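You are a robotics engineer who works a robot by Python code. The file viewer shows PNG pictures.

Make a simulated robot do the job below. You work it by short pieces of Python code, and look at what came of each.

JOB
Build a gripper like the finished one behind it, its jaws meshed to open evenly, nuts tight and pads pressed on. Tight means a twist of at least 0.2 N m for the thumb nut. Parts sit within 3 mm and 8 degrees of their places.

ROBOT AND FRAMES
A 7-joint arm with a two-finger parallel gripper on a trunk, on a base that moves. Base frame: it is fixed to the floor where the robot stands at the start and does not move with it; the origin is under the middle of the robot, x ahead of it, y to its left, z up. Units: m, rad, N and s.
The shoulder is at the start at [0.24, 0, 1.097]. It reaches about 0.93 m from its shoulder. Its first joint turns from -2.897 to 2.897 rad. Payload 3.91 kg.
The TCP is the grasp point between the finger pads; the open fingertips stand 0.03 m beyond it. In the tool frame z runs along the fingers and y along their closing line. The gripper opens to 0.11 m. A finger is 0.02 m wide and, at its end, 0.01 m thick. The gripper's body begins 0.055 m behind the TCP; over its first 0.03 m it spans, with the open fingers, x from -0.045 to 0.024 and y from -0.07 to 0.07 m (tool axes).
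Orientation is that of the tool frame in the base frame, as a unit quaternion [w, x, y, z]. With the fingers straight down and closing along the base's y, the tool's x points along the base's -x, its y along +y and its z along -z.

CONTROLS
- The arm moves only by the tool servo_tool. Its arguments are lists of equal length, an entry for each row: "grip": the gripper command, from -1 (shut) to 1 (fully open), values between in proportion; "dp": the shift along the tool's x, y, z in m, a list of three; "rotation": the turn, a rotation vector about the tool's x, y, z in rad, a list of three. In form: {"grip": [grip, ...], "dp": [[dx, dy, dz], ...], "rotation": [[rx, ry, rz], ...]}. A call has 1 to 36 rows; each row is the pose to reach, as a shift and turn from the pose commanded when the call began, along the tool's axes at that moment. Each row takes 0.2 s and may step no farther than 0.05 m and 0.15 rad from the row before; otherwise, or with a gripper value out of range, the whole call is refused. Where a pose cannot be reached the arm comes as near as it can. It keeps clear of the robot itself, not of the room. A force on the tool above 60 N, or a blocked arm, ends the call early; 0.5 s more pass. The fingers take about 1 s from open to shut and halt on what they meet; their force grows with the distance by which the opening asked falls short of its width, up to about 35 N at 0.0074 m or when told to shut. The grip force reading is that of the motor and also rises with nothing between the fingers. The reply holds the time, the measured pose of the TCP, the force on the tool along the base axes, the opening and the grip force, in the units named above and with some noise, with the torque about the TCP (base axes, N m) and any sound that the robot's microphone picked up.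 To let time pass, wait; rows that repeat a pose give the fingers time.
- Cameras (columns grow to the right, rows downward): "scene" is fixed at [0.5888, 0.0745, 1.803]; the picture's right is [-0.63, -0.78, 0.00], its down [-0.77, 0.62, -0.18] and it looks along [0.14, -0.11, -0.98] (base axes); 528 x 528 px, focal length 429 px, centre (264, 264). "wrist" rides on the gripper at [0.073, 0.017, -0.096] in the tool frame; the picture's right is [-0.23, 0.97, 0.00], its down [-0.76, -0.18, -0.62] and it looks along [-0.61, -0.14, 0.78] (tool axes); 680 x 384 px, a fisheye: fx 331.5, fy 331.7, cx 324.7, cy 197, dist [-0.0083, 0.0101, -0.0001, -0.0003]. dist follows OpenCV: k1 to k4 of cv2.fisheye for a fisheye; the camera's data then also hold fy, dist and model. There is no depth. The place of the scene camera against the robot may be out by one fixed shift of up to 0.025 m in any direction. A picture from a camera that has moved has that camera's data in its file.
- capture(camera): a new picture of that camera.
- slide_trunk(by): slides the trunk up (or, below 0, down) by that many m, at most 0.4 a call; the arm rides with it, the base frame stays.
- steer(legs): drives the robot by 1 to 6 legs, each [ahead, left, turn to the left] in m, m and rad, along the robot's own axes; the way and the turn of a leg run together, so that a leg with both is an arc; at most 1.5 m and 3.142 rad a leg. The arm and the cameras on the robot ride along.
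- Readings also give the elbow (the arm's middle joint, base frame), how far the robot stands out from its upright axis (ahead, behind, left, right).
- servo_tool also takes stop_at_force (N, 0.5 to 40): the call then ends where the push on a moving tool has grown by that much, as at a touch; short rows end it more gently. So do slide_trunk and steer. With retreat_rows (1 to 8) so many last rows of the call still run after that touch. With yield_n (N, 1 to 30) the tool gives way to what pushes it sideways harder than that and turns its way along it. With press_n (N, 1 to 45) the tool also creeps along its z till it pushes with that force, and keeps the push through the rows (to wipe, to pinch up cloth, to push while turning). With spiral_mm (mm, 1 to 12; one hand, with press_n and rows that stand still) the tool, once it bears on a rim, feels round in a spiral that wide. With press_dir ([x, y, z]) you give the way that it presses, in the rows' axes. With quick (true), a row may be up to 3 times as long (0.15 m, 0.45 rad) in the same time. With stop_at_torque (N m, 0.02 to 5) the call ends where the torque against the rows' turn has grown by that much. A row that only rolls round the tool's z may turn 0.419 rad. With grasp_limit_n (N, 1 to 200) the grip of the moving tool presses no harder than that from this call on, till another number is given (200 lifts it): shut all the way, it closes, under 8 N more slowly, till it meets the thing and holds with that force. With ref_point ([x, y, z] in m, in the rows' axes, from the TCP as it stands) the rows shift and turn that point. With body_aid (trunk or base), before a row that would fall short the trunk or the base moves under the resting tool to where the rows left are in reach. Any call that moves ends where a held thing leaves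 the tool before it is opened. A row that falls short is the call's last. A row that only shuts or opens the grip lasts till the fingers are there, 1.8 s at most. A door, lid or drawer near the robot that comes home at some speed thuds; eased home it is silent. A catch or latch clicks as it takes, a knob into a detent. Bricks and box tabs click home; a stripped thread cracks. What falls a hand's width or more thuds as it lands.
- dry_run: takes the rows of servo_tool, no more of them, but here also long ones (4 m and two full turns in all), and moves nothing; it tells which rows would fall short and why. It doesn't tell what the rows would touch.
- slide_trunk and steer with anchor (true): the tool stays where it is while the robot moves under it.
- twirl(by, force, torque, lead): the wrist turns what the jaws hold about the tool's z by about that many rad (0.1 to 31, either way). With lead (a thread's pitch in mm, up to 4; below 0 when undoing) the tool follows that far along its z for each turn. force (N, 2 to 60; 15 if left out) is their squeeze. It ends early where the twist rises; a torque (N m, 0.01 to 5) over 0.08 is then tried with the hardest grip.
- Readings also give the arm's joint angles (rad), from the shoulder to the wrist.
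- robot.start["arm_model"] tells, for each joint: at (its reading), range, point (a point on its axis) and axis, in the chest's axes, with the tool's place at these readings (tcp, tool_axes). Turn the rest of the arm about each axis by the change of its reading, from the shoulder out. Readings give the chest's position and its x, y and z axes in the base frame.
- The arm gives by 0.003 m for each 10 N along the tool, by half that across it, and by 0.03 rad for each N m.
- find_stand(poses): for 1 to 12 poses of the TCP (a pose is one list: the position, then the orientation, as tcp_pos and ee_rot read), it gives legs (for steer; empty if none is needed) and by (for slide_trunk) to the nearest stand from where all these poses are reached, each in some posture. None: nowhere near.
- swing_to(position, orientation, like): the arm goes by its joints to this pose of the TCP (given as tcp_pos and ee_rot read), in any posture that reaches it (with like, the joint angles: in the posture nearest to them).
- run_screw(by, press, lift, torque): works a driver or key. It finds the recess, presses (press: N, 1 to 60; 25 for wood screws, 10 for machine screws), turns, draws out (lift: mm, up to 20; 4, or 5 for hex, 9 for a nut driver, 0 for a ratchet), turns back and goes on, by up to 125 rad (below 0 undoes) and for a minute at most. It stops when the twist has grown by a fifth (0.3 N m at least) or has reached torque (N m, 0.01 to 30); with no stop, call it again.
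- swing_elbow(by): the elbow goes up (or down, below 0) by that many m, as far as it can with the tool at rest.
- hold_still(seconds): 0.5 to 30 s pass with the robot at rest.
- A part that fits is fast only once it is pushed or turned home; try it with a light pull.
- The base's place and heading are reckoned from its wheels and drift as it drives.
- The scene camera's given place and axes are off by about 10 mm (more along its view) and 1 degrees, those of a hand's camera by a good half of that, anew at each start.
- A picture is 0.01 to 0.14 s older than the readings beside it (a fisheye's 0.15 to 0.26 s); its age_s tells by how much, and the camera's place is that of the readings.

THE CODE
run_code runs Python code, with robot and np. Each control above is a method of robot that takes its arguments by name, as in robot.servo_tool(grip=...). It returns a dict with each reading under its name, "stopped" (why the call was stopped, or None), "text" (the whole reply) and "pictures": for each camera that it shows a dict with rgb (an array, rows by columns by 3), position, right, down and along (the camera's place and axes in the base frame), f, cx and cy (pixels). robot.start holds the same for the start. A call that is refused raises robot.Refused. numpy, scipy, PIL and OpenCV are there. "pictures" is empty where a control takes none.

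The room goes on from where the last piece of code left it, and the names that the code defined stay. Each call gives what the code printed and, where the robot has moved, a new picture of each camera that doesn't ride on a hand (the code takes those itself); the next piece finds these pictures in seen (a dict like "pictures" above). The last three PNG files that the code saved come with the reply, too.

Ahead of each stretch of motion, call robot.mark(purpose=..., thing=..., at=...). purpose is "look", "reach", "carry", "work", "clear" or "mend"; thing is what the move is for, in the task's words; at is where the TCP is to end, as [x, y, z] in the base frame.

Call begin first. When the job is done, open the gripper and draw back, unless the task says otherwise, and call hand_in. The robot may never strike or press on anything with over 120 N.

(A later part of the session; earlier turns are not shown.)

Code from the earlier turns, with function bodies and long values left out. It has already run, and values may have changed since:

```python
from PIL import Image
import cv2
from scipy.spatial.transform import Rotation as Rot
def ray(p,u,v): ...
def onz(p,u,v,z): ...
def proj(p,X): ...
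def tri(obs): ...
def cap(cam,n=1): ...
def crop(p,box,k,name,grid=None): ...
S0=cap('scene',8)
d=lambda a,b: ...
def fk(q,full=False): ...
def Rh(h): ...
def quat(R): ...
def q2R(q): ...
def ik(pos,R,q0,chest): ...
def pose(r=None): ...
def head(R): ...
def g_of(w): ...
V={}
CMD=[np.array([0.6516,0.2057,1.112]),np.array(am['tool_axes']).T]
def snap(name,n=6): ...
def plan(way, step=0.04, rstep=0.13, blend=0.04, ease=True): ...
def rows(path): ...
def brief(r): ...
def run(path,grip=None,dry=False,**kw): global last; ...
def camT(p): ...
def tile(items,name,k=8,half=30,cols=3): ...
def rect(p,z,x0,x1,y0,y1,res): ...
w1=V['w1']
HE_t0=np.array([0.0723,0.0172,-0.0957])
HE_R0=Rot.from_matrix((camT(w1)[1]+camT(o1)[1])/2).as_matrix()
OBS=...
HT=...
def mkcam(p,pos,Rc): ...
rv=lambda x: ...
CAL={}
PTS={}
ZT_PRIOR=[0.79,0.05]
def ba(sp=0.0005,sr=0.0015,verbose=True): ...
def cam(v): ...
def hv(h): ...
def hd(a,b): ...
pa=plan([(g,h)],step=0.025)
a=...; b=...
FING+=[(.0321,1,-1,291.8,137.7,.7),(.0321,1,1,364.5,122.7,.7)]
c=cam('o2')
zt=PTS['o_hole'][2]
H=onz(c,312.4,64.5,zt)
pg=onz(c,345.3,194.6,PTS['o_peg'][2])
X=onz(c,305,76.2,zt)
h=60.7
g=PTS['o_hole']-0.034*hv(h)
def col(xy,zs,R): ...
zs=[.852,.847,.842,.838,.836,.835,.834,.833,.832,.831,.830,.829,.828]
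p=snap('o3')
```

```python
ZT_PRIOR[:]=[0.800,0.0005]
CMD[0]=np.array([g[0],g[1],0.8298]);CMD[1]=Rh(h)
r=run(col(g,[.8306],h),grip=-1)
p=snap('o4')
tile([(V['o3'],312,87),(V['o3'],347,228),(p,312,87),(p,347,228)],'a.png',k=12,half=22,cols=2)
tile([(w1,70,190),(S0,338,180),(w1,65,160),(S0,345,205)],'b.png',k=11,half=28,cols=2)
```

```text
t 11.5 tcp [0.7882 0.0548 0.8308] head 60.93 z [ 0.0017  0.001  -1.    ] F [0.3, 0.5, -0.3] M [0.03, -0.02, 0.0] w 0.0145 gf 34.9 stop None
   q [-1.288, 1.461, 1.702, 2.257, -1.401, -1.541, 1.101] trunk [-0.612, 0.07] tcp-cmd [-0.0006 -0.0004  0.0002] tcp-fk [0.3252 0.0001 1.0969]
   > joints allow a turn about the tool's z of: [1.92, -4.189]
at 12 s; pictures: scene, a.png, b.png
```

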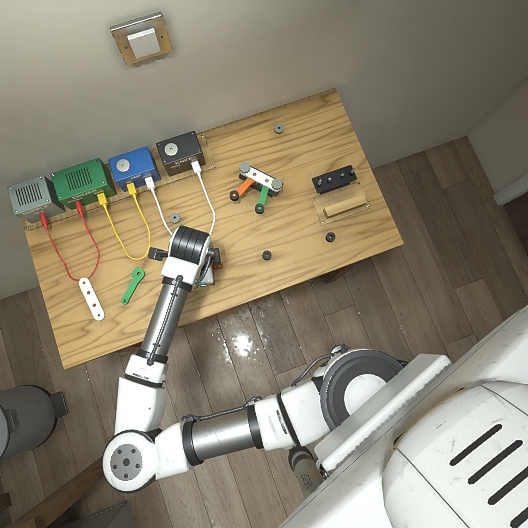

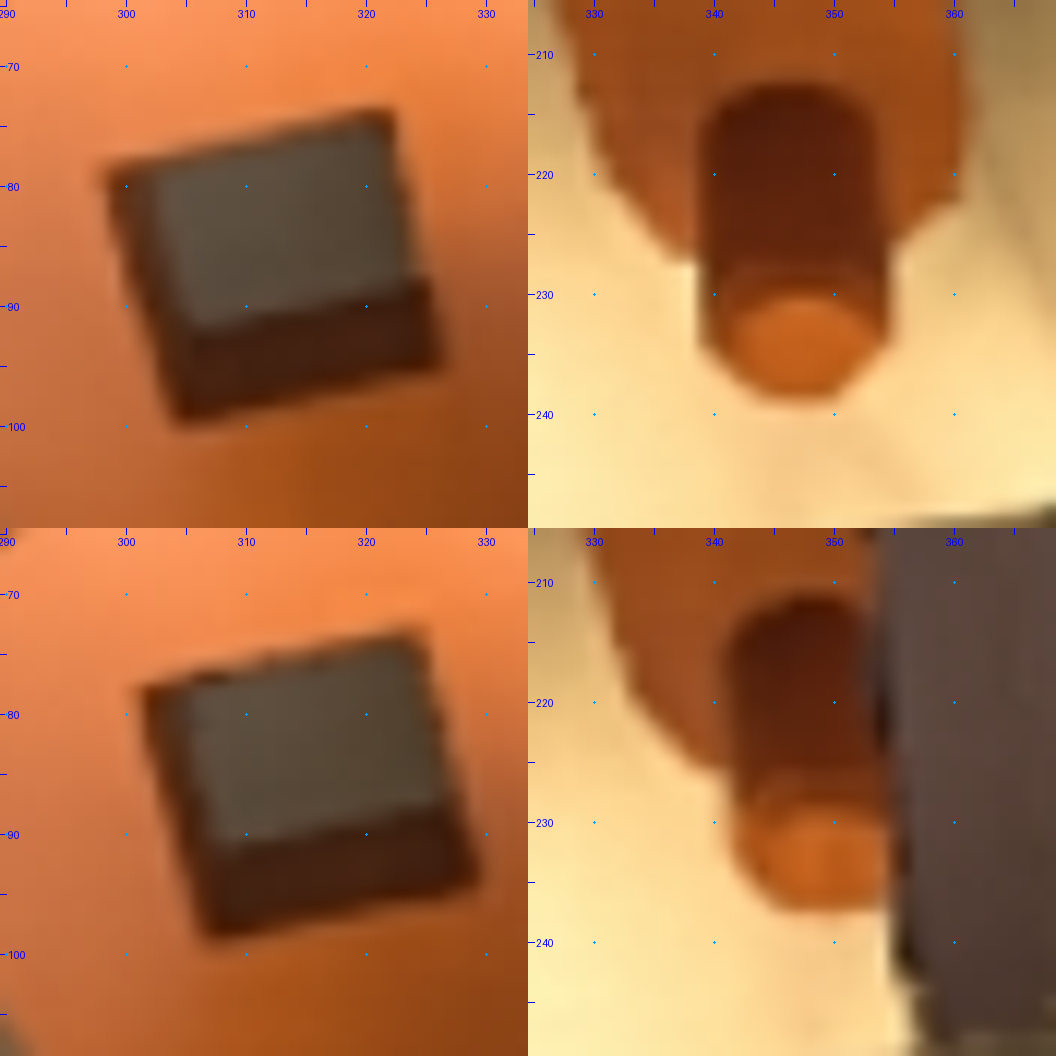

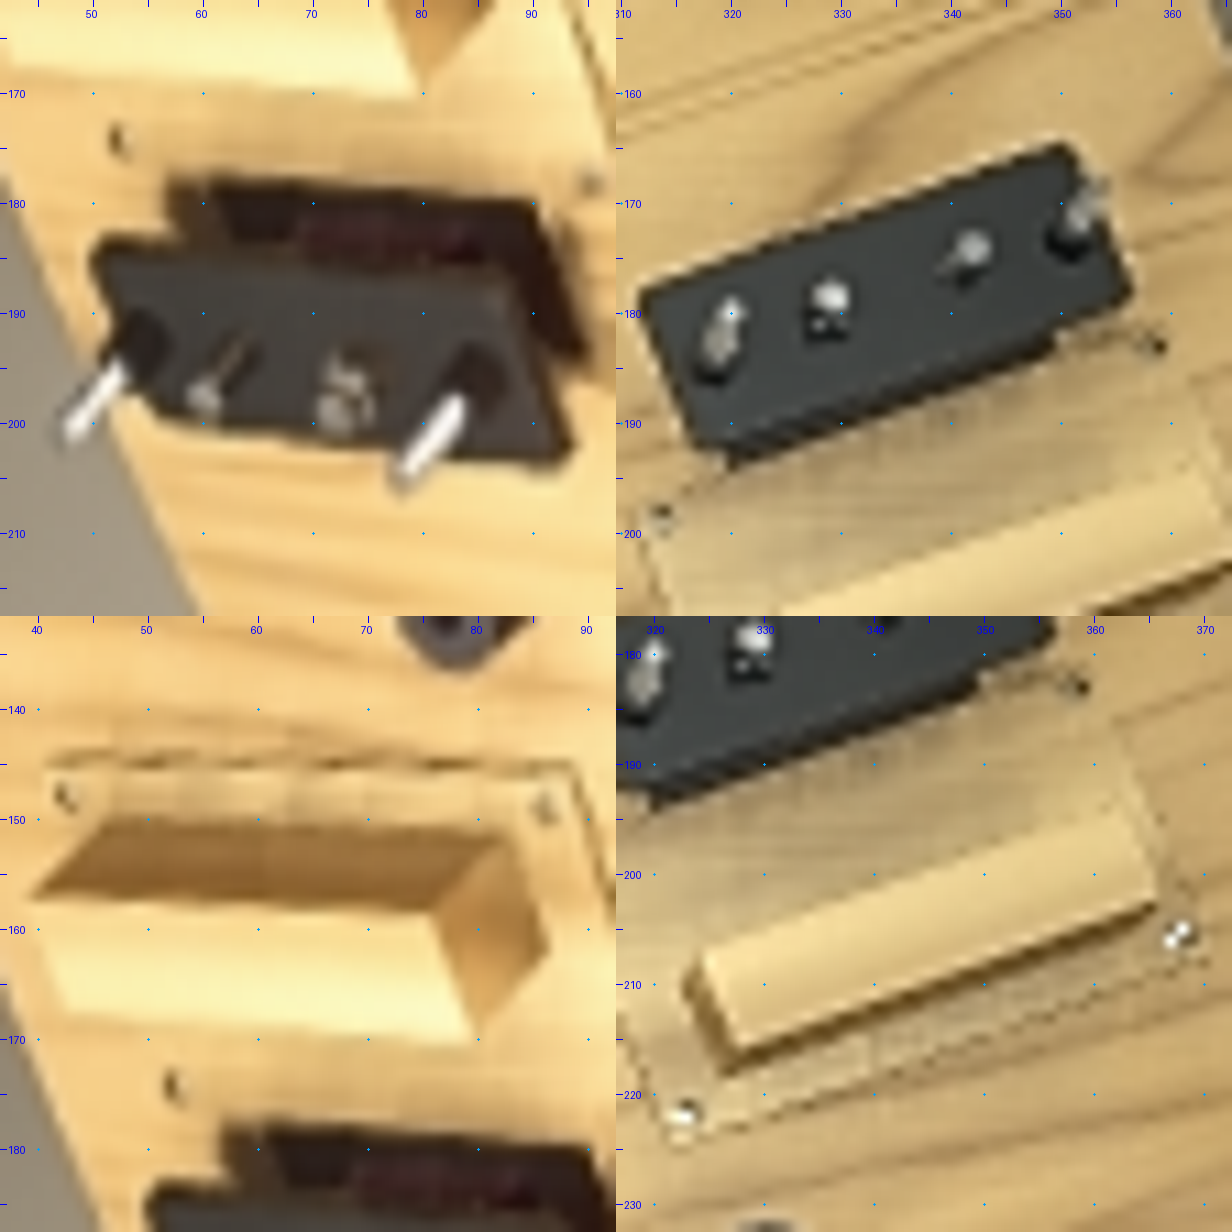

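```python
OBS['o_hole']['o3']=(312.6,86.9);OBS['o_peg']['o3']=(347.2,234.5)
for i,a in enumerate([(297.5,78.2),(322.2,73.1),(326.9,95.7),(303.9,100.7)]):OBS['oc%d'%i]['o3']=a
for k in ('o_hole','g_hole','oc0','oc1','oc2','oc3'):HT[k]=(.008,.0007)
OBS.update({'studL':{'S':(320.1,179.5),'w1':(78.2,205)},'studR':{'S':(353.2,168.5),'w1':(48.2,200.8)},
'shaft':{'S':(329.1,178.5),'w1':(72.2,199.6)},'pin':{'S':(342,174),'w1':(60,197.8)},
'bl1':{'S':(324.1,207.2),'w1':(79.6,170.4)},'bl2':{'S':(327.7,216),'w1':(75.7,158.6)},'bl3':{'S':(365.8,202.2),'w1':(39.3,157.2)},'bl4':{'S':(361.8,193.6),'w1':(42.5,167.3)},
'pl1':{'S':(311.3,178),'w1':(94.3,204)},'pl3':{'S':(356.7,178.4),'w1':(49.3,184.8)}})
ba(verbose=['o_hole','o_peg','studL','studR','shaft','pin','bl1','bl2','bl3','bl4','pl1','pl3'])
T=CAL['C']['T']
OC=[(300.9,77.3),(324.9,72.6),(329.9,94.7),(306.4,99.4)]
for uv in OC: print(onz(T,*uv,0.0226))
print(onz(T,349.3,232.7,.8306-PTS['o_peg'][2]))
print(hd(PTS['studL'],PTS['studR']))
```

```text
cost 15.481359427007778 dof 87
HE [ 0.0032 -0.0018 -0.0065 -0.001  -0.0101 -0.0006] [0.0007 0.0004 0.0013 0.0027 0.0024 0.0029]
S [-0.0107  0.0005 -0.0113  0.0023  0.0223  0.0035]
zt 0.8000928734919359 0.0004913034489622106 fing [-0.0006  0.0008  0.0012]
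o1 [-0.0002 -0.0003  0.0003 -0.0004 -0.0003  0.    ]
o2 [ 0.0001  0.0001 -0.0001  0.0004 -0.0001  0.0015]
o3 [ 0.0002  0.0001 -0.0002  0.0001  0.0001 -0.0004]
w1 [-0.      0.0001 -0.      0.      0.0003 -0.0012]
o_hole [0.8053 0.0846 0.8085] sd [0.0005 0.0005 0.0008] {'S': [0.3, 0.2], 'w1': [-0.0, -0.2], 'o1': [-0.1, 0.1], 'o2': [0.1, -0.2], 'o3': [0.0, 0.0]}
o_peg [0.7711 0.0243 0.8206] sd [0.0007 0.0008 0.0013] {'S': [-0.1, -0.1], 'o1': [0.2, -0.3], 'o2': [-0.4, 0.3], 'o3': [0.2, -0.1]}
studL [ 0.7725 -0.2777  0.8558] sd [0.0016 0.0023 0.0018] {'S': [0.1, 0.1], 'w1': [0.1, 0.1]}
studR [ 0.7453 -0.3556  0.8554] sd [0.0018 0.0027 0.0019] {'S': [-0.1, -0.1], 'w1': [-0.1, -0.1]}
shaft [ 0.7641 -0.3     0.8442] sd [0.0017 0.0024 0.0019] {'S': [-0.1, -0.1], 'w1': [-0.1, -0.1]}
pin [ 0.7531 -0.3313  0.8439] sd [0.0017 0.0026 0.0019] {'S': [0.1, 0.0], 'w1': [0.0, 0.0]}
bl1 [ 0.721  -0.2498  0.8298] sd [0.0015 0.0023 0.002 ] {'S': [-0.3, -0.2], 'w1': [-0.2, -0.2]}
bl2 [ 0.699  -0.2429  0.8286] sd [0.0014 0.0022 0.002 ] {'S': [-0.1, -0.1], 'w1': [-0.0, -0.1]}
bl3 [ 0.6677 -0.335   0.8293] sd [0.0016 0.0028 0.002 ] {'S': [-0.0, -0.0], 'w1': [-0.0, -0.0]}
bl4 [ 0.6883 -0.3411  0.8313] sd [0.0017 0.0028 0.0021] {'S': [0.3, 0.3], 'w1': [0.2, 0.3]}
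pl1 [ 0.796 -0.275  0.825] sd [0.0017 0.0024 0.0021] {'S': [-0.3, -0.2], 'w1': [-0.2, -0.2]}
pl3 [ 0.7257 -0.3572  0.8302] sd [0.0018 0.0028 0.002 ] {'S': [-0.1, -0.1], 'w1': [-0.1, -0.1]}
[ 0.0389 -0.0039  0.0226]
[0.0386 0.0056 0.0226]
[0.0291 0.0054 0.0226]
[ 0.0293 -0.0042  0.0226]
[-0.0349  0.0003  0.01  ]
-109.25064601193556
at 12 s; pictures: none, as the robot has not moved
```

```python
h=-35;R=Rh(h)
end=PTS['shaft']-R@np.array([0.034,0.0007,0]);end[2]=0.86
robot.mark(purpose='carry',thing='orange jaw',at=end.tolist())
t=PTS['shaft']-R@np.array([0.040,0.028,0]);t[2]=0.902
pa=plan([((0.785,0.035,0.90),50),((0.76,-0.17,0.917),-15),(t,h)])
print(len(pa))
r=run(pa)
p=snap('j1');crop(p,(0,0,680,384),2,'a.png')
crop(p,(290,0,540,120),6,'b.png')
```

```text
16
t 15.1 tcp [ 0.7467 -0.257   0.9026] head -34.91 z [ 0.0006  0.0019 -1.    ] F [0.4, 0.4, 0.4] M [0.03, 0.01, -0.02] w 0.0145 gf 35.1 stop None
   q [-0.387, 1.553, 1.529, 2.122, -1.578, -1.618, 2.018] trunk [-0.612, 0.07] tcp-cmd [-0.0007 -0.0028  0.0006] tcp-fk [ 0.324  -0.0001  1.0961]
   > joints allow a turn about the tool's z of: [0.873, -5.061]
at 15 s; pictures: scene, a.png, b.png
```

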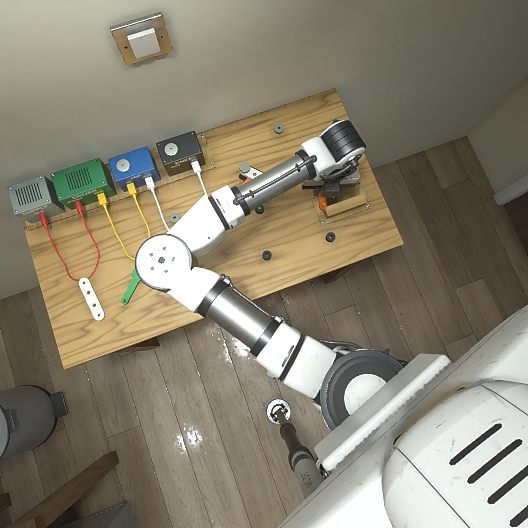

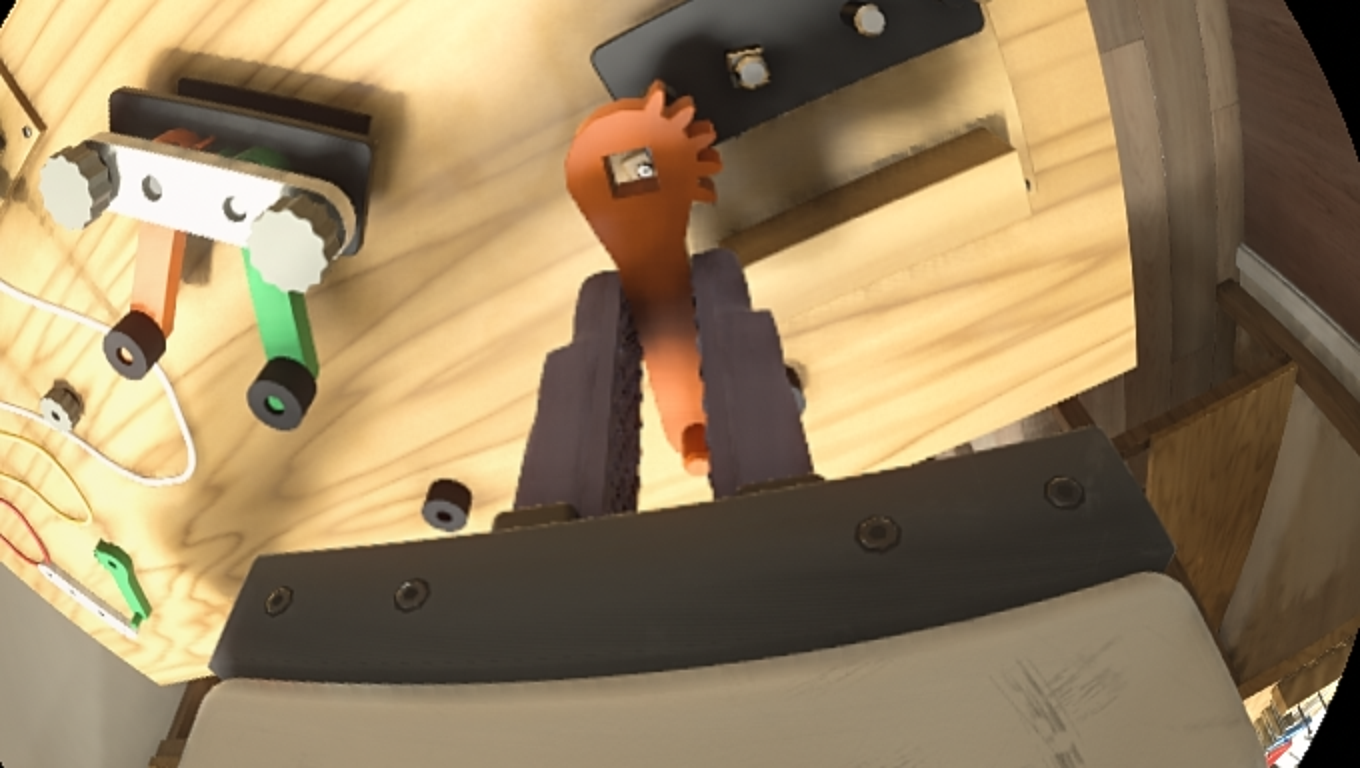

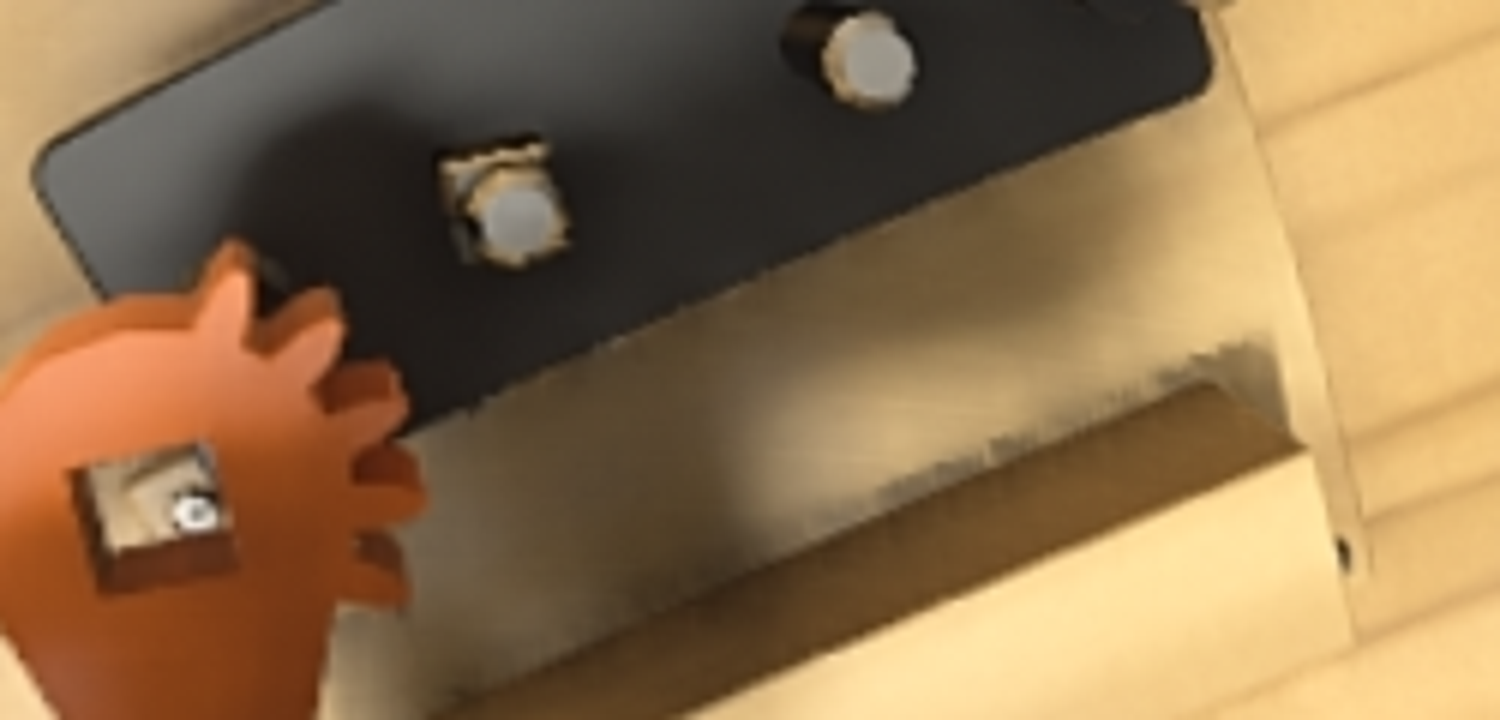

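```python
j1=V['j1'];c=cam('j1')
ks=['shaft','pin','bl4','bl3','pad1','nut1','cFR','cFL','g_hole','screwB']
its=[]
for k in ks:
    a=proj(c,PTS[k])[0];print(k,a);its.append((j1,*a,[a]))
tile(its,'a.png',k=10,half=15,cols=5)
def top(c,center,h,z,half=0.02,res=0.00005,gain=1.0,gamma=1.0):
    # top view: up = heading h
    n=int(half/res);a=np.arange(n,-n,-1)*res;A,B=np.meshgrid(a,a,indexing='ij')
    X=np.array([center[0],center[1],z])+A.reshape(-1,1)*hv(h)+B.reshape(-1,1)*hv(h+90)
    uv=proj(c,X).reshape(2*n,2*n,2).astype(np.float32)
    im=cv2.remap(c['rgb'],uv[...,0],uv[...,1],cv2.INTER_CUBIC)
    return np.clip(255*(im/255.*gain)**gamma,0,255).astype(np.uint8)
s_=onz(c,375.7,35.8,0.844)
im=top(c,s_,-35,0.844,0.012,0.000025,gamma=.6)
for i in range(0,960,80): im[i,::6]=(0,0,255);im[::6,i]=(0,0,255)
Image.fromarray(im).save('b.png')
```

```text
shaft [365.55   42.931]
pin [426.7488  15.6796]
bl4 [500.9773  85.1066]
bl3 [508.2608 112.8784]
pad1 [220.3537 262.6271]
nut1 [ 28.5907 212.4441]
cFR [565.2162 185.8437]
cFL [ 82.8832 344.1272]
g_hole [ 58.1275 284.154 ]
screwB [10.8903 75.4126]
at 15 s; pictures: a.png, b.png
```

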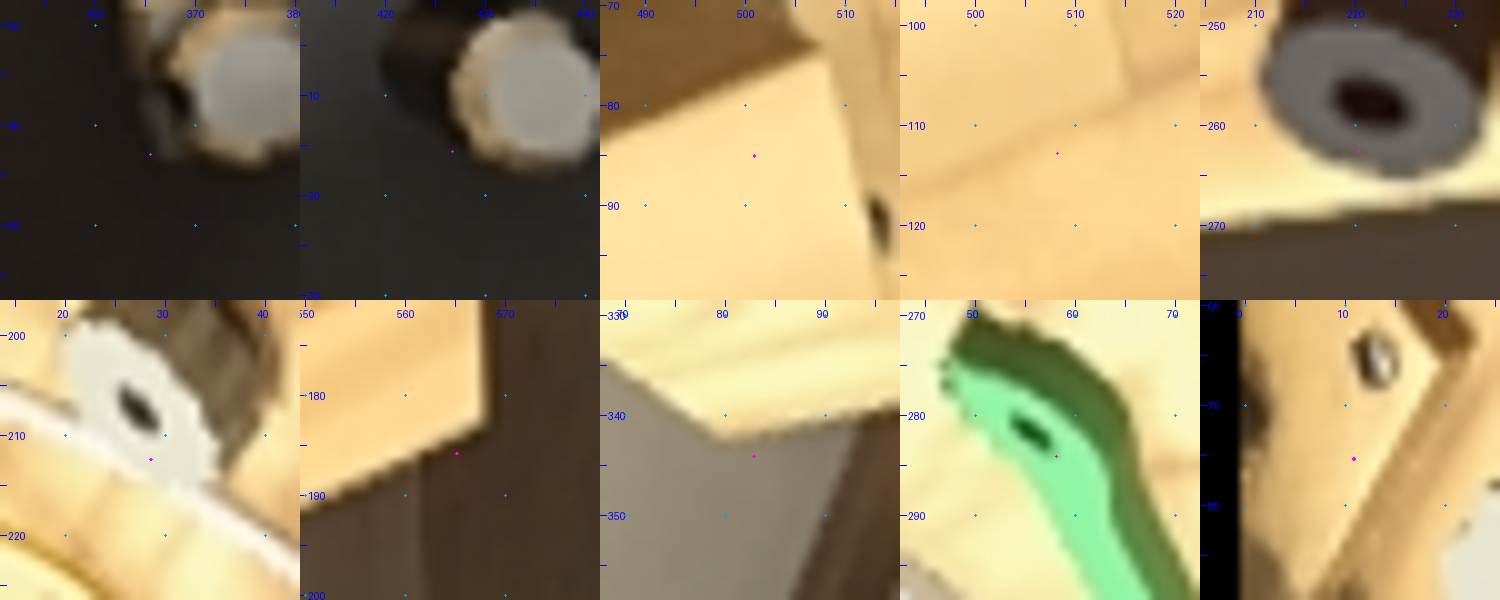

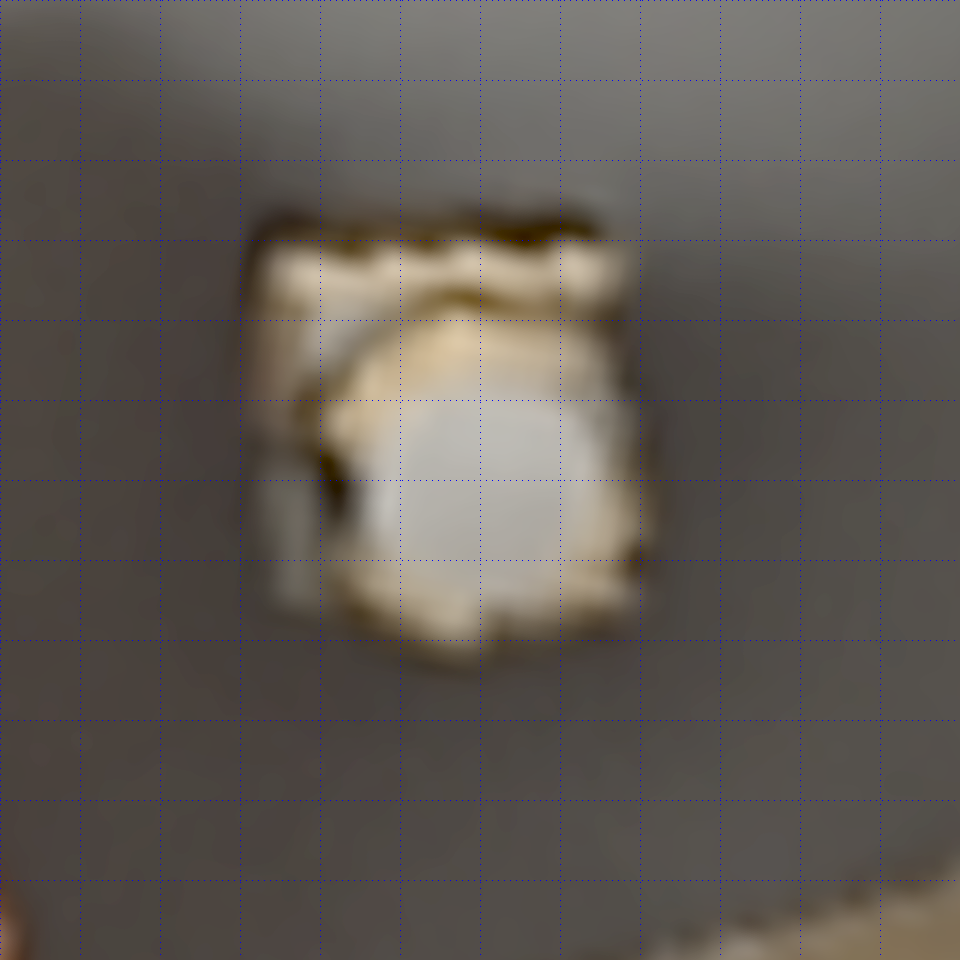

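```python
for k,a in dict(shaft=(375.8,35.6),pin=(435.7,10.2),bl4=(508.0,74.2),bl3=(515.7,107.2),pad1=(221.7,257.7),nut1=(27.5,207.6),cFR=(568.0,182.6),cFL=(79.4,342.6),g_hole=(55.6,281.7),screwB=(12.8,65.4)).items(): OBS[k]['j1']=a
ba(sp=0.0007,sr=0.002)
tile([(j1,37,97),(j1,143,125),(j1,63,176),(j1,138,201),(j1,315,86),(j1,95,100)],'a.png',k=8,half=30)
```

```text
cost 33.605476750347236 dof 107
HE [ 0.0027 -0.0019 -0.0086  0.0017 -0.0104 -0.0009] [0.0006 0.0003 0.0011 0.0022 0.002  0.0022]
S [-0.0076  0.0028 -0.0025  0.0009  0.0282  0.0046]
zt 0.7998729676050242 0.0004890428519613196 fing [-0.0007  0.0008 -0.0007]
j1 [ 0.      0.0011  0.0002 -0.0025  0.0001 -0.0081]
o1 [-0.0001 -0.0008  0.0004 -0.0007 -0.0003  0.0003]
o2 [ 0.0001 -0.0004 -0.0004  0.0016 -0.0001  0.0028]
o3 [ 0.0004 -0.0002 -0.0006  0.      0.0002 -0.0005]
w1 [-0.0004  0.0004  0.0007  0.0015  0.      0.0013]
cFR [ 0.5342 -0.3551  0.7995] sd [0.0012 0.0014 0.0007] {'S': [-0.2, -0.1], 'w1': [0.1, 0.2], 'j1': [0.2, 0.2]}
cFL [0.8056 0.4396 0.7998] sd [0.0013 0.0014 0.0007] {'S': [-0.0, 0.0], 'w1': [0.0, 0.4], 'j1': [0.6, 0.0]}
cBR [ 0.9507 -0.4974  0.7998] sd [0.0018 0.0023 0.0007] {'S': [-0.0, 0.1], 'w1': [-0.1, 0.2]}
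pad2 [ 0.6579 -0.224   0.8142] sd [0.001  0.0016 0.0018] {'S': [0.0, 0.1], 'w1': [-0.0, 0.1]}
pad1 [ 0.7199 -0.0784  0.8129] sd [0.0006 0.0007 0.0008] {'S': [0.0, -0.0], 'w1': [-0.0, 0.0], 'j1': [0.0, 0.0]}
o_hole [0.8049 0.0838 0.8087] sd [0.0005 0.0005 0.0008] {'S': [0.2, 0.5], 'w1': [0.1, -0.4], 'o1': [-0.0, 0.1], 'o2': [0.1, -0.2], 'o3': [0.1, 0.1]}
nut1 [0.9276 0.0345 0.8136] sd [0.0007 0.0007 0.0008] {'S': [0.0, 0.2], 'w1': [0.1, -0.0], 'o1': [0.0, 0.1], 'j1': [-0.1, -0.0]}
nut2 [ 0.95   -0.3071  0.814 ] sd [0.0013 0.0018 0.0014] {'S': [0.2, -0.0], 'w1': [0.3, 0.2], 'o1': [-0.1, 0.0]}
g_hole [0.8746 0.181  0.8082] sd [0.0009 0.0009 0.0007] {'S': [-0.1, -0.1], 'w1': [0.1, 0.1], 'j1': [0.3, -0.1]}
cov0 [0.9366 0.2908 0.8062] sd [0.0016 0.0011 0.0017] {'S': [0.2, -0.2], 'w1': [0.2, -0.0]}
cov1 [0.9117 0.2963 0.8059] sd [0.0021 0.0012 0.0029] {'S': [-0.1, 0.0], 'w1': [-0.1, -0.0]}
cov2 [0.8784 0.3021 0.8086] sd [0.0021 0.0012 0.0031] {'S': [0.1, -0.0], 'w1': [0.1, 0.0]}
cov3 [0.8548 0.3076 0.8066] sd [0.0015 0.0011 0.0018] {'S': [-0.1, -0.2], 'w1': [0.0, -0.1]}
screwJ [ 0.6972 -0.2369  0.8036] sd [0.001  0.0017 0.002 ] {'S': [0.0, 0.0], 'w1': [0.0, 0.0]}
screwB [ 0.979  -0.1191  0.8055] sd [0.0009 0.0009 0.0009] {'S': [0.0, -0.2], 'o1': [0.2, 0.0], 'o2': [-0.4, -0.0], 'j1': [-0.2, 0.0]}
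o_peg [0.7706 0.0231 0.8211] sd [0.0007 0.0008 0.0013] {'S': [-0.2, 0.2], 'o1': [0.2, -0.2], 'o2': [-0.3, 0.4], 'o3': [0.1, -0.1]}
oc0 [0.8029 0.0903 0.8079] sd [0.0005 0.0005 0.0008] {'o2': [0.0, 0.0], 'o1': [-0.3, -0.3], 'o3': [0.1, 0.2]}
oc1 [0.8114 0.0854 0.8079] sd [0.0005 0.0005 0.0008] {'o2': [0.2, -0.0], 'o1': [0.1, -0.1], 'o3': [-0.2, 0.1]}
oc2 [0.8064 0.077  0.8078] sd [0.0005 0.0005 0.0008] {'o2': [-0.2, -0.1], 'o1': [0.1, 0.4], 'o3': [0.1, -0.2]}
oc3 [0.798  0.0818 0.8079] sd [0.0005 0.0005 0.0008] {'o2': [0.2, -0.0], 'o1': [-0.1, 0.2], 'o3': [-0.1, -0.1]}
studL [ 0.7724 -0.2827  0.8554] sd [0.0012 0.0017 0.0018] {'S': [0.1, 0.1], 'w1': [0.1, 0.1]}
studR [ 0.7448 -0.3615  0.8549] sd [0.0013 0.002  0.0018] {'S': [-0.1, -0.1], 'w1': [-0.1, -0.1]}
shaft [ 0.7631 -0.3048  0.8445] sd [0.0009 0.001  0.0011] {'S': [0.0, 0.1], 'w1': [-0.4, -0.1], 'j1': [-0.1, -0.0]}
pin [ 0.7522 -0.3357  0.8445] sd [0.0009 0.0011 0.0012] {'S': [-0.1, 0.3], 'w1': [-0.1, 0.1], 'j1': [-0.0, -0.0]}
bl1 [ 0.7204 -0.2544  0.8292] sd [0.0011 0.0018 0.002 ] {'S': [-0.3, -0.2], 'w1': [-0.2, -0.2]}
bl2 [ 0.6982 -0.2475  0.828 ] sd [0.001  0.0017 0.0019] {'S': [-0.1, -0.1], 'w1': [-0.1, -0.1]}
bl3 [ 0.666  -0.3413  0.829 ] sd [0.0011 0.0012 0.001 ] {'S': [0.3, -0.1], 'w1': [-0.4, -0.0], 'j1': [-0.2, -0.0]}
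bl4 [ 0.6879 -0.3493  0.8281] sd [0.001  0.0012 0.0011] {'S': [0.6, -0.2], 'w1': [0.5, 0.1], 'j1': [-0.0, 0.1]}
pl1 [ 0.7961 -0.28    0.8242] sd [0.0013 0.0019 0.002 ] {'S': [-0.3, -0.2], 'w1': [-0.2, -0.2]}
pl3 [ 0.725  -0.3631  0.8294] sd [0.0013 0.0021 0.0019] {'S': [-0.1, -0.1], 'w1': [-0.1, -0.1]}
at 15 s; pictures: a.png
```

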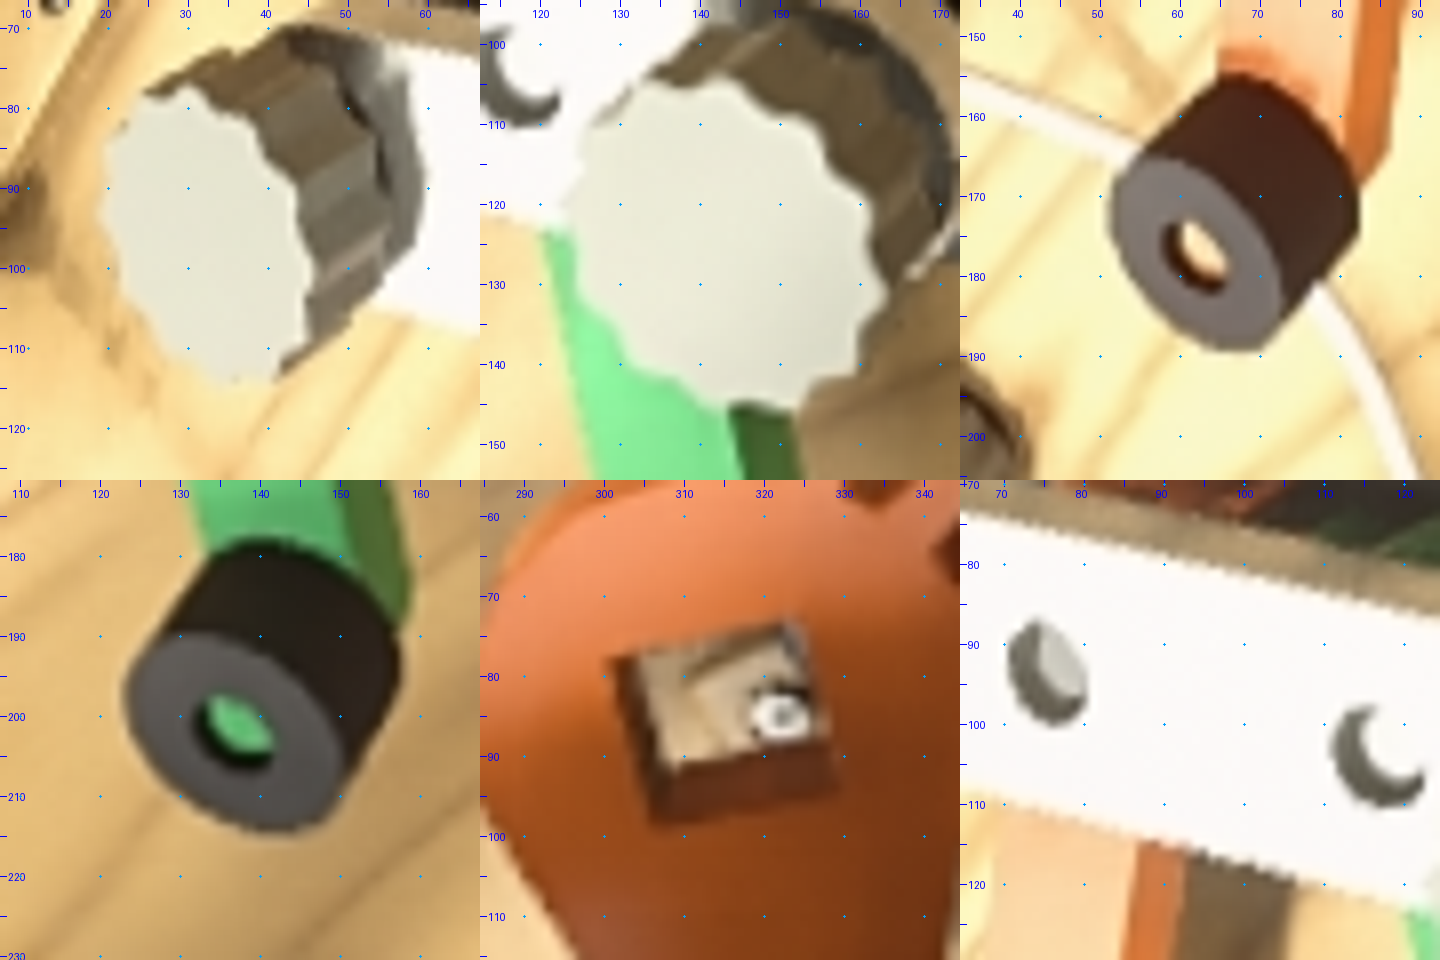

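```python
T=CAL['C']['T']
oc=np.array([onz(T,*uv,0.0226) for uv in OC]);oh=oc.mean(0);op=onz(T,349.3,232.7,.0096);print(oh,op,hd(op,oh))
h=-33.7;R=Rh(h);t=PTS['shaft']-R@oh
pa=plan([((t[0],t[1],.893),h),((t[0],t[1],.878),h)],step=0.015)
r=run(pa)
p=snap('j2');crop(p,(200,0,520,160),4,'a.png')
def see(v,ks,name,k=10,half=24,cols=3):
    c=cam(v);its=[]
    for kk in ks:
        a=proj(c,PTS[kk])[0];print(kk,a);its.append((V[v],*a,[a]))
    tile(its,name,k=k,half=half,cols=cols)
see('j2',['shaft','pin','studL','studR','bl4','cFR'],'b.png')
```

```text
[0.0331 0.0005 0.0226] [-0.0364  0.0001  0.0096] 0.3354765467717487
t 16.8 tcp [ 0.7341 -0.2864  0.8787] head -33.61 z [-0.0008  0.0044 -1.    ] F [0.6, 0.4, 0.4] M [0.01, 0.01, 0.01] w 0.0145 gf 34.9 stop None
   q [-0.297, 1.52, 1.585, 2.087, -1.52, -1.585, 1.937] trunk [-0.612, 0.07] tcp-cmd [-0.0017 -0.0004  0.0007] tcp-fk [0.324  0.0008 1.0996]
   > joints allow a turn about the tool's z of: [1.047, -4.887]
shaft [313.2597  75.2969]
pin [382.9824  43.163 ]
studL [260.2   106.519]
studR [447.1373  20.3112]
bl4 [476.2884 108.5596]
cFR [549.9019 213.9499]
at 17 s; pictures: scene, a.png, b.png
```

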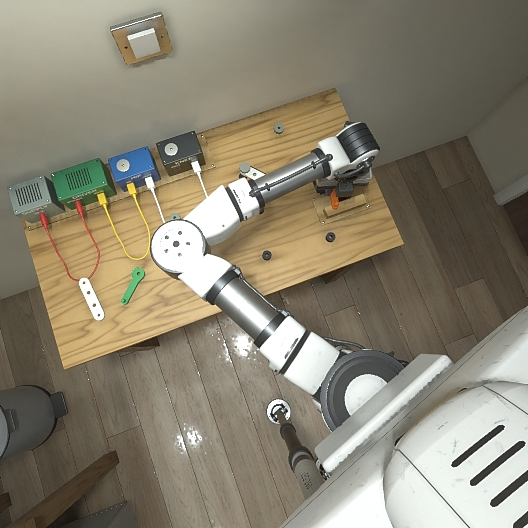

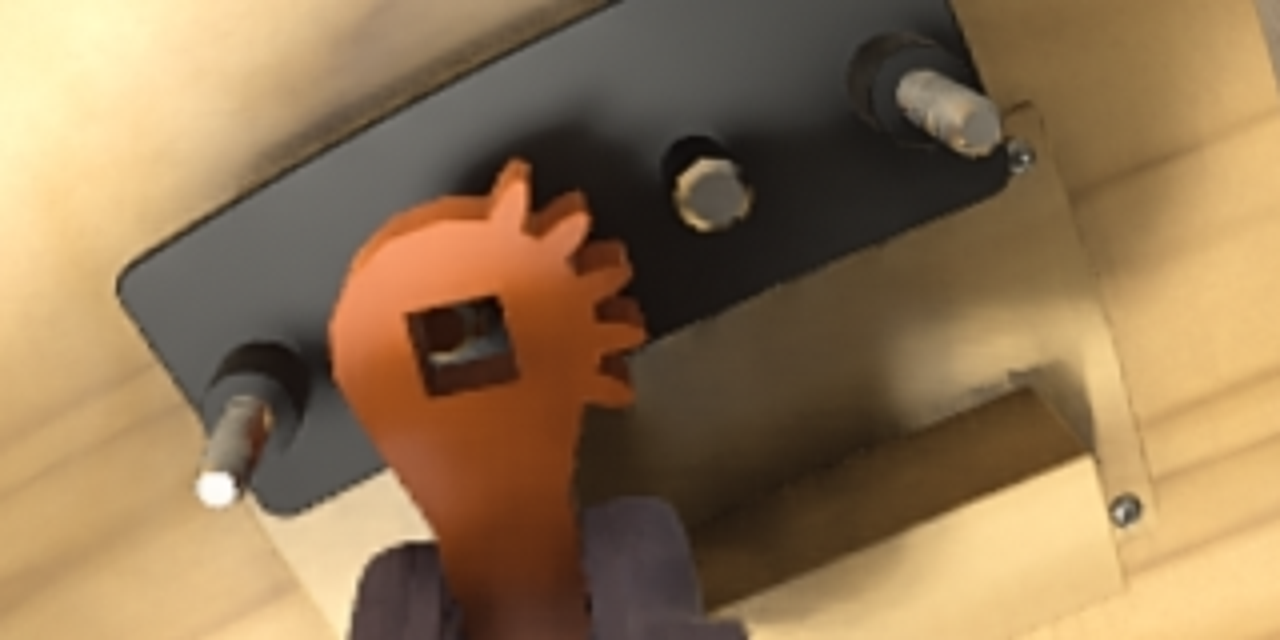

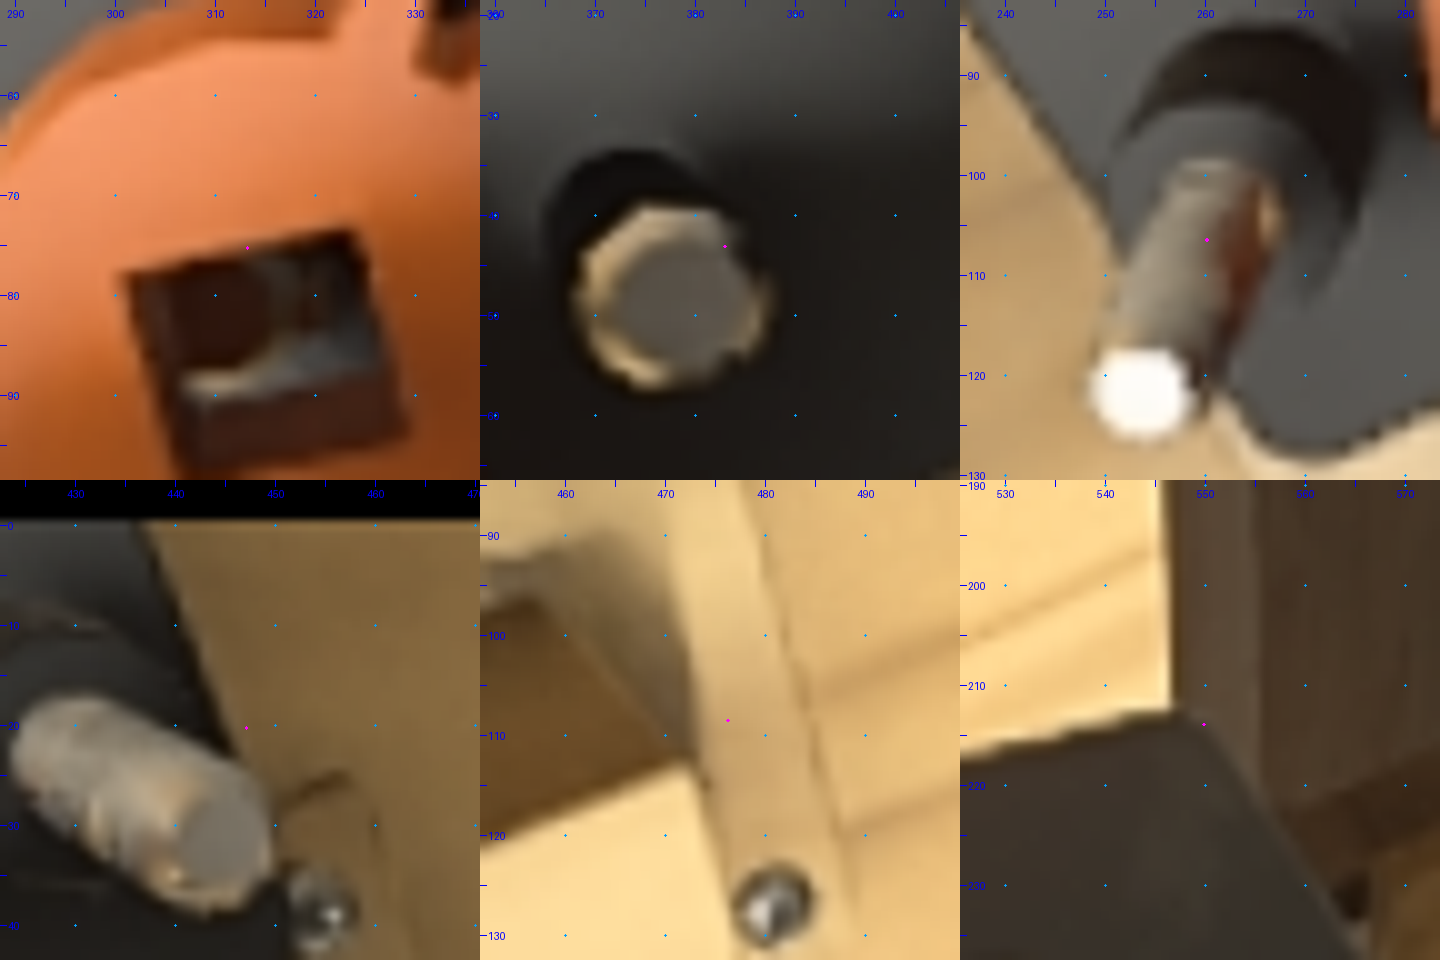

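```python
for k,a in dict(shaft=(308.9,81.2),pin=(378.7,48.9),studL=(253.7,121.6),studR=(444.8,31.2),bl4=(472.7,112.8)).items(): OBS[k]['j2']=a
OBS['screwK']={'j2':(481,126.8),'j1':(513.3,92),'S':(367.6,205.3),'w1':(42.7,147.8)}
j2=V['j2']
ba(sp=0.0015,sr=0.004,verbose=['shaft','pin','studL','studR','bl4','screwK'])
def sources():
  for k,p in V.items():
    if k not in CAL['C']: continue
    c=CAL['C'][k];f_,R_=fk(p['q']);Rc=np.stack([p['right'],p['down'],p['along']],1)
    print(k,'read',np.round((p['tcp']-c['tcp'])*1e3,1),'fk',np.round((f_+[.3248,.0007,1.097]-c['tcp'])*1e3,1),'cam',np.round((p['position']-Rc@HE_R0.T@HE_t0-c['tcp'])*1e3,1),'cmd',np.round((p['cmd'][0]-c['tcp'])*1e3,1))
    print('   rot',*[np.round(Rot.from_matrix(A@c['R'].T).as_rotvec()*1e3,1) for A in (p['R'],R_,Rc@HE_R0.T,p['cmd'][1])])
sources()
crop(j2,(0,0,680,384),2,'a.png')
see('j2',['bl3','nut1','screwB','g_hole'],'b.png',half=18,cols=4)
```

```text
cost 32.00175131896286 dof 122
HE [ 0.0031 -0.0022 -0.0076  0.0005 -0.0081  0.0001] [0.0007 0.0005 0.0012 0.0032 0.0029 0.0025]
S [-0.0076  0.003  -0.0049  0.0008  0.0277  0.0052]
zt 0.7999921297613116 0.0004849670844375648 fing [-0.0007  0.0008  0.0003]
j1 [-0.0002  0.0031  0.0009 -0.0014  0.0011 -0.0077]
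j2 [ 0.0002 -0.001   0.0002 -0.0042 -0.0014 -0.0032]
o1 [-0.0003 -0.0009 -0.0003 -0.001  -0.0001  0.0018]
o2 [ 0.0003 -0.0005 -0.0007  0.0032 -0.0004  0.0054]
o3 [ 0.0004 -0.0005 -0.001  -0.      0.0002 -0.0003]
w1 [-0.0004  0.0007  0.001   0.0034  0.0005  0.0017]
studL [ 0.7711 -0.2784  0.8586] sd [0.001  0.0012 0.001 ] {'S': [-0.2, 0.6], 'w1': [-0.1, 0.4], 'j2': [0.0, -0.0]}
studR [ 0.7436 -0.3586  0.857 ] sd [0.0012 0.0014 0.0012] {'S': [0.1, 0.1], 'w1': [-0.5, -0.1], 'j2': [-0.1, -0.0]}
shaft [ 0.7631 -0.303   0.8448] sd [0.0011 0.0012 0.0011] {'S': [-0.1, 0.0], 'w1': [-0.2, -0.1], 'j1': [-0.0, -0.0], 'j2': [-0.0, 0.0]}
pin [ 0.7522 -0.3338  0.8446] sd [0.0011 0.0013 0.0011] {'S': [-0.2, 0.2], 'w1': [0.1, 0.1], 'j1': [0.1, -0.1], 'j2': [-0.1, 0.0]}
bl4 [ 0.6879 -0.3476  0.8281] sd [0.0013 0.0014 0.001 ] {'S': [0.6, -0.3], 'w1': [0.7, -0.1], 'j1': [0.3, 0.0], 'j2': [-0.3, 0.0]}
screwK [ 0.6593 -0.348   0.804 ] sd [0.0013 0.0014 0.0011] {'j2': [0.6, -0.0], 'j1': [-1.0, 0.1], 'S': [0.2, 0.1], 'w1': [0.1, 0.3]}
w1 read [ 0.4 -0.7 -1. ] fk [ 0.3 -1.3 -1.3] cam [ 0.3 -1.5 -1.7] cmd [ 0.2 -0.7 -1.1]
   rot [ 3.4 -0.5  1.7] [ 2.1 -1.3  2.3] [ 3.1 -0.5  2.6] [ 3.3 -0.8  4. ]
o1 read [0.3 0.9 0.3] fk [-0.2  0.8  3. ] cam [-0.4  0.   1.1] cmd [-0.9  1.1  0.7]
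   rot [0.6 0.8 1.8] [ 2.5 -1.7  1.8] [0.4 0.5 1. ] [0.6 0.8 3.6]
o2 read [-0.3  0.5  0.7] fk [-0.8  0.7  0.2] cam [-0.7  1.9  0.6] cmd [-1.   0.8 -0.6]
   rot [-1.3 -3.   5.4] [-1.3 -2.6  2.1] [-3.9 -0.6  0.7] [-5.  -0.6  8. ]
o3 read [-0.4  0.5  1. ] fk [0.3 1.  0.9] cam [-0.7  0.3  0.7] cmd [-0.4  0.5  1. ]
   rot [-0.1  0.1 -0.3] [ 0.  -0.7  1.6] [-1.   1.3 -1.8] [-1.2  1.8 -1.5]
j1 read [ 0.2 -3.1 -0.9] fk [ 0.9 -2.3  0.1] cam [ 1.9 -2.6 -1.5] cmd [ 0.9 -0.3 -1.5]
   rot [ 1.8  0.1 -7.7] [ 2.2  0.8 -9.6] [  2.8   2.5 -11.6] [-0.1  0.7 -9.3]
j2 read [-0.2  1.  -0.2] fk [ 0.6  0.9 -2.8] cam [1.9 1.7 1. ] cmd [ 1.5  1.4 -0.9]
   rot [ 2.7 -3.5 -3.2] [-0.1 -4.2 -2.1] [ 3.3 -2.3 -4.7] [-1.7 -4.3 -4.8]
bl3 [480.8777 148.1081]
nut1 [  3.3679 228.0776]
screwB [-21.7344  95.7077]
g_hole [ 36.2726 294.826 ]
at 17 s; pictures: a.png, b.png
```

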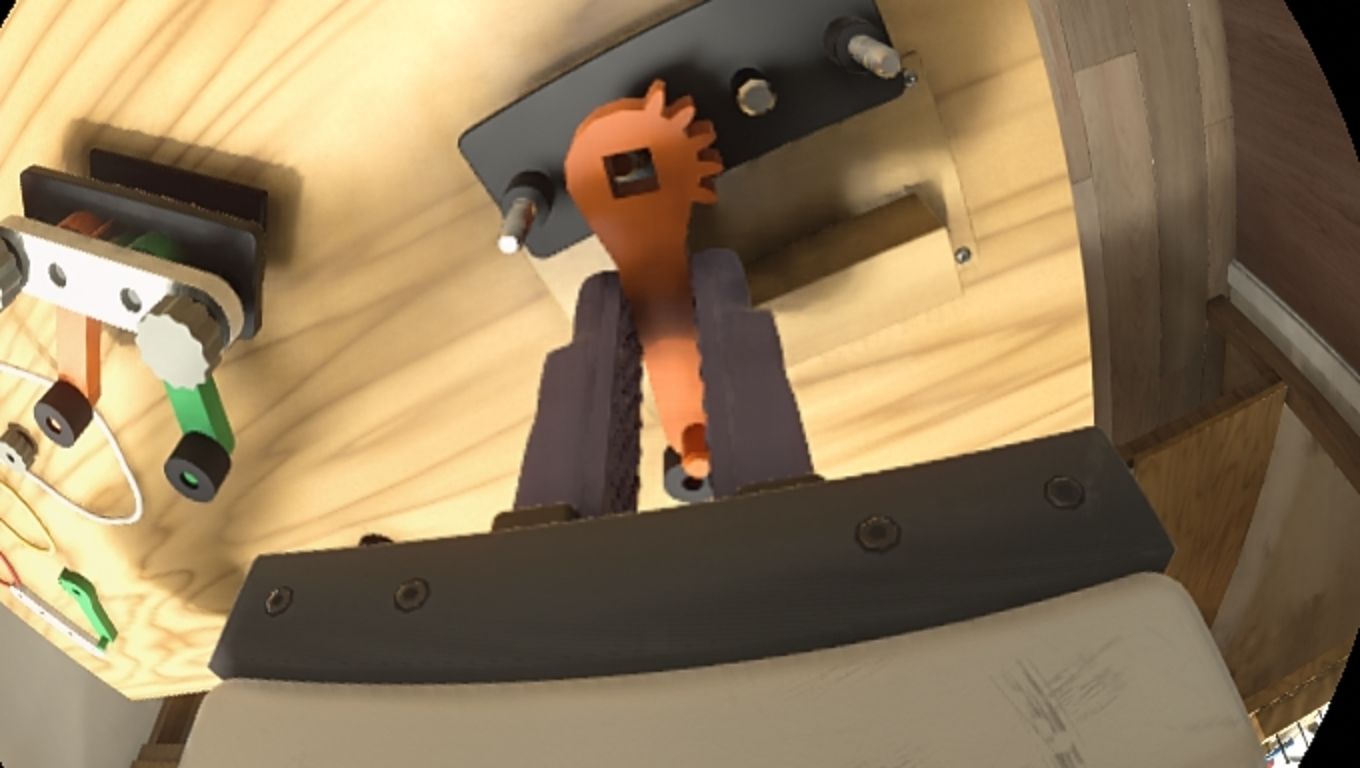

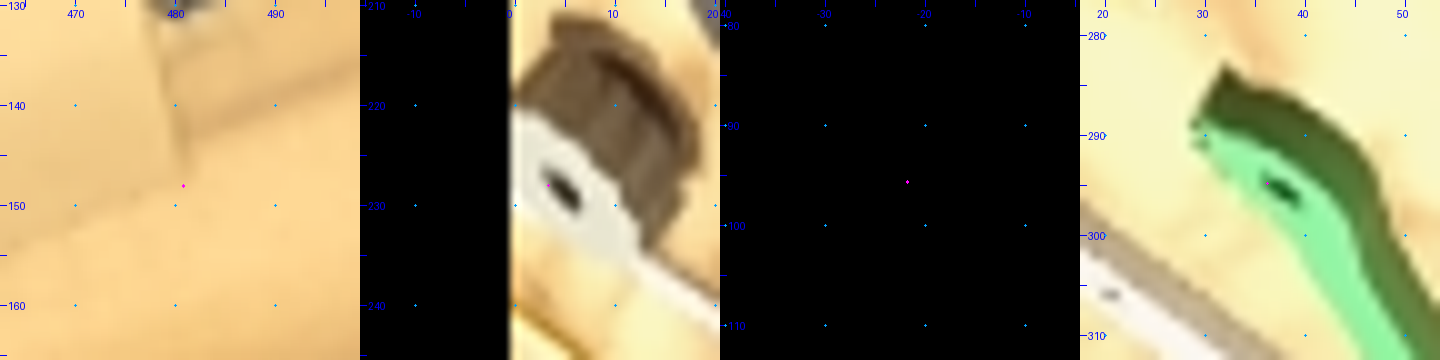

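```python
import time
time.sleep(0.5)
p=snap('j2b');print(p['position'],j2['position'],p['along'],j2['along'],p['age_s'])
def track(p0,p1,uv,half=10,search=8,guess=None):
    g0=cv2.cvtColor(p0['rgb'],cv2.COLOR_RGB2GRAY).astype(np.float32);g1=cv2.cvtColor(p1['rgb'],cv2.COLOR_RGB2GRAY).astype(np.float32)
    gs=guess if guess is not None else uv
    t=cv2.getRectSubPix(g0,(2*half+1,)*2,tuple(map(float,uv)));s=cv2.getRectSubPix(g1,(2*(half+search)+1,)*2,tuple(map(float,gs)))
    m=cv2.matchTemplate(s,t,cv2.TM_CCOEFF_NORMED);y,x=np.unravel_index(m[1:-1,1:-1].argmax(),(m.shape[0]-2,m.shape[1]-2));y+=1;x+=1
    sub=lambda a,b,c:0.5*(a-c)/(a-2*b+c)
    return np.array([gs[0]+x-search+sub(*m[y,x-1:x+2]),gs[1]+y-search+sub(*m[y-1:y+2,x])]),float(m[y,x])
for k in ('pin','studL','studR','screwK'): print(k,OBS[k]['j2'],track(j2,p,OBS[k]['j2']))
crop(p,(280,50,350,120),12,'a.png')
```

```text
[ 0.787  -0.3406  0.9752] [ 0.787  -0.3406  0.9752] [-0.4278  0.4563 -0.7803] [-0.4278  0.4563 -0.7803] 0.212
pin (378.7, 48.9) (array([378.7222,  48.9076]), 0.9999328255653381)
studL (253.7, 121.6) (array([253.7025, 121.5878]), 0.9997093677520752)
studR (444.8, 31.2) (array([444.7656,  31.2319]), 0.9999408721923828)
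screwK (481, 126.8) (array([480.9873, 126.7982]), 0.9997198581695557)
at 17 s; pictures: a.png
```

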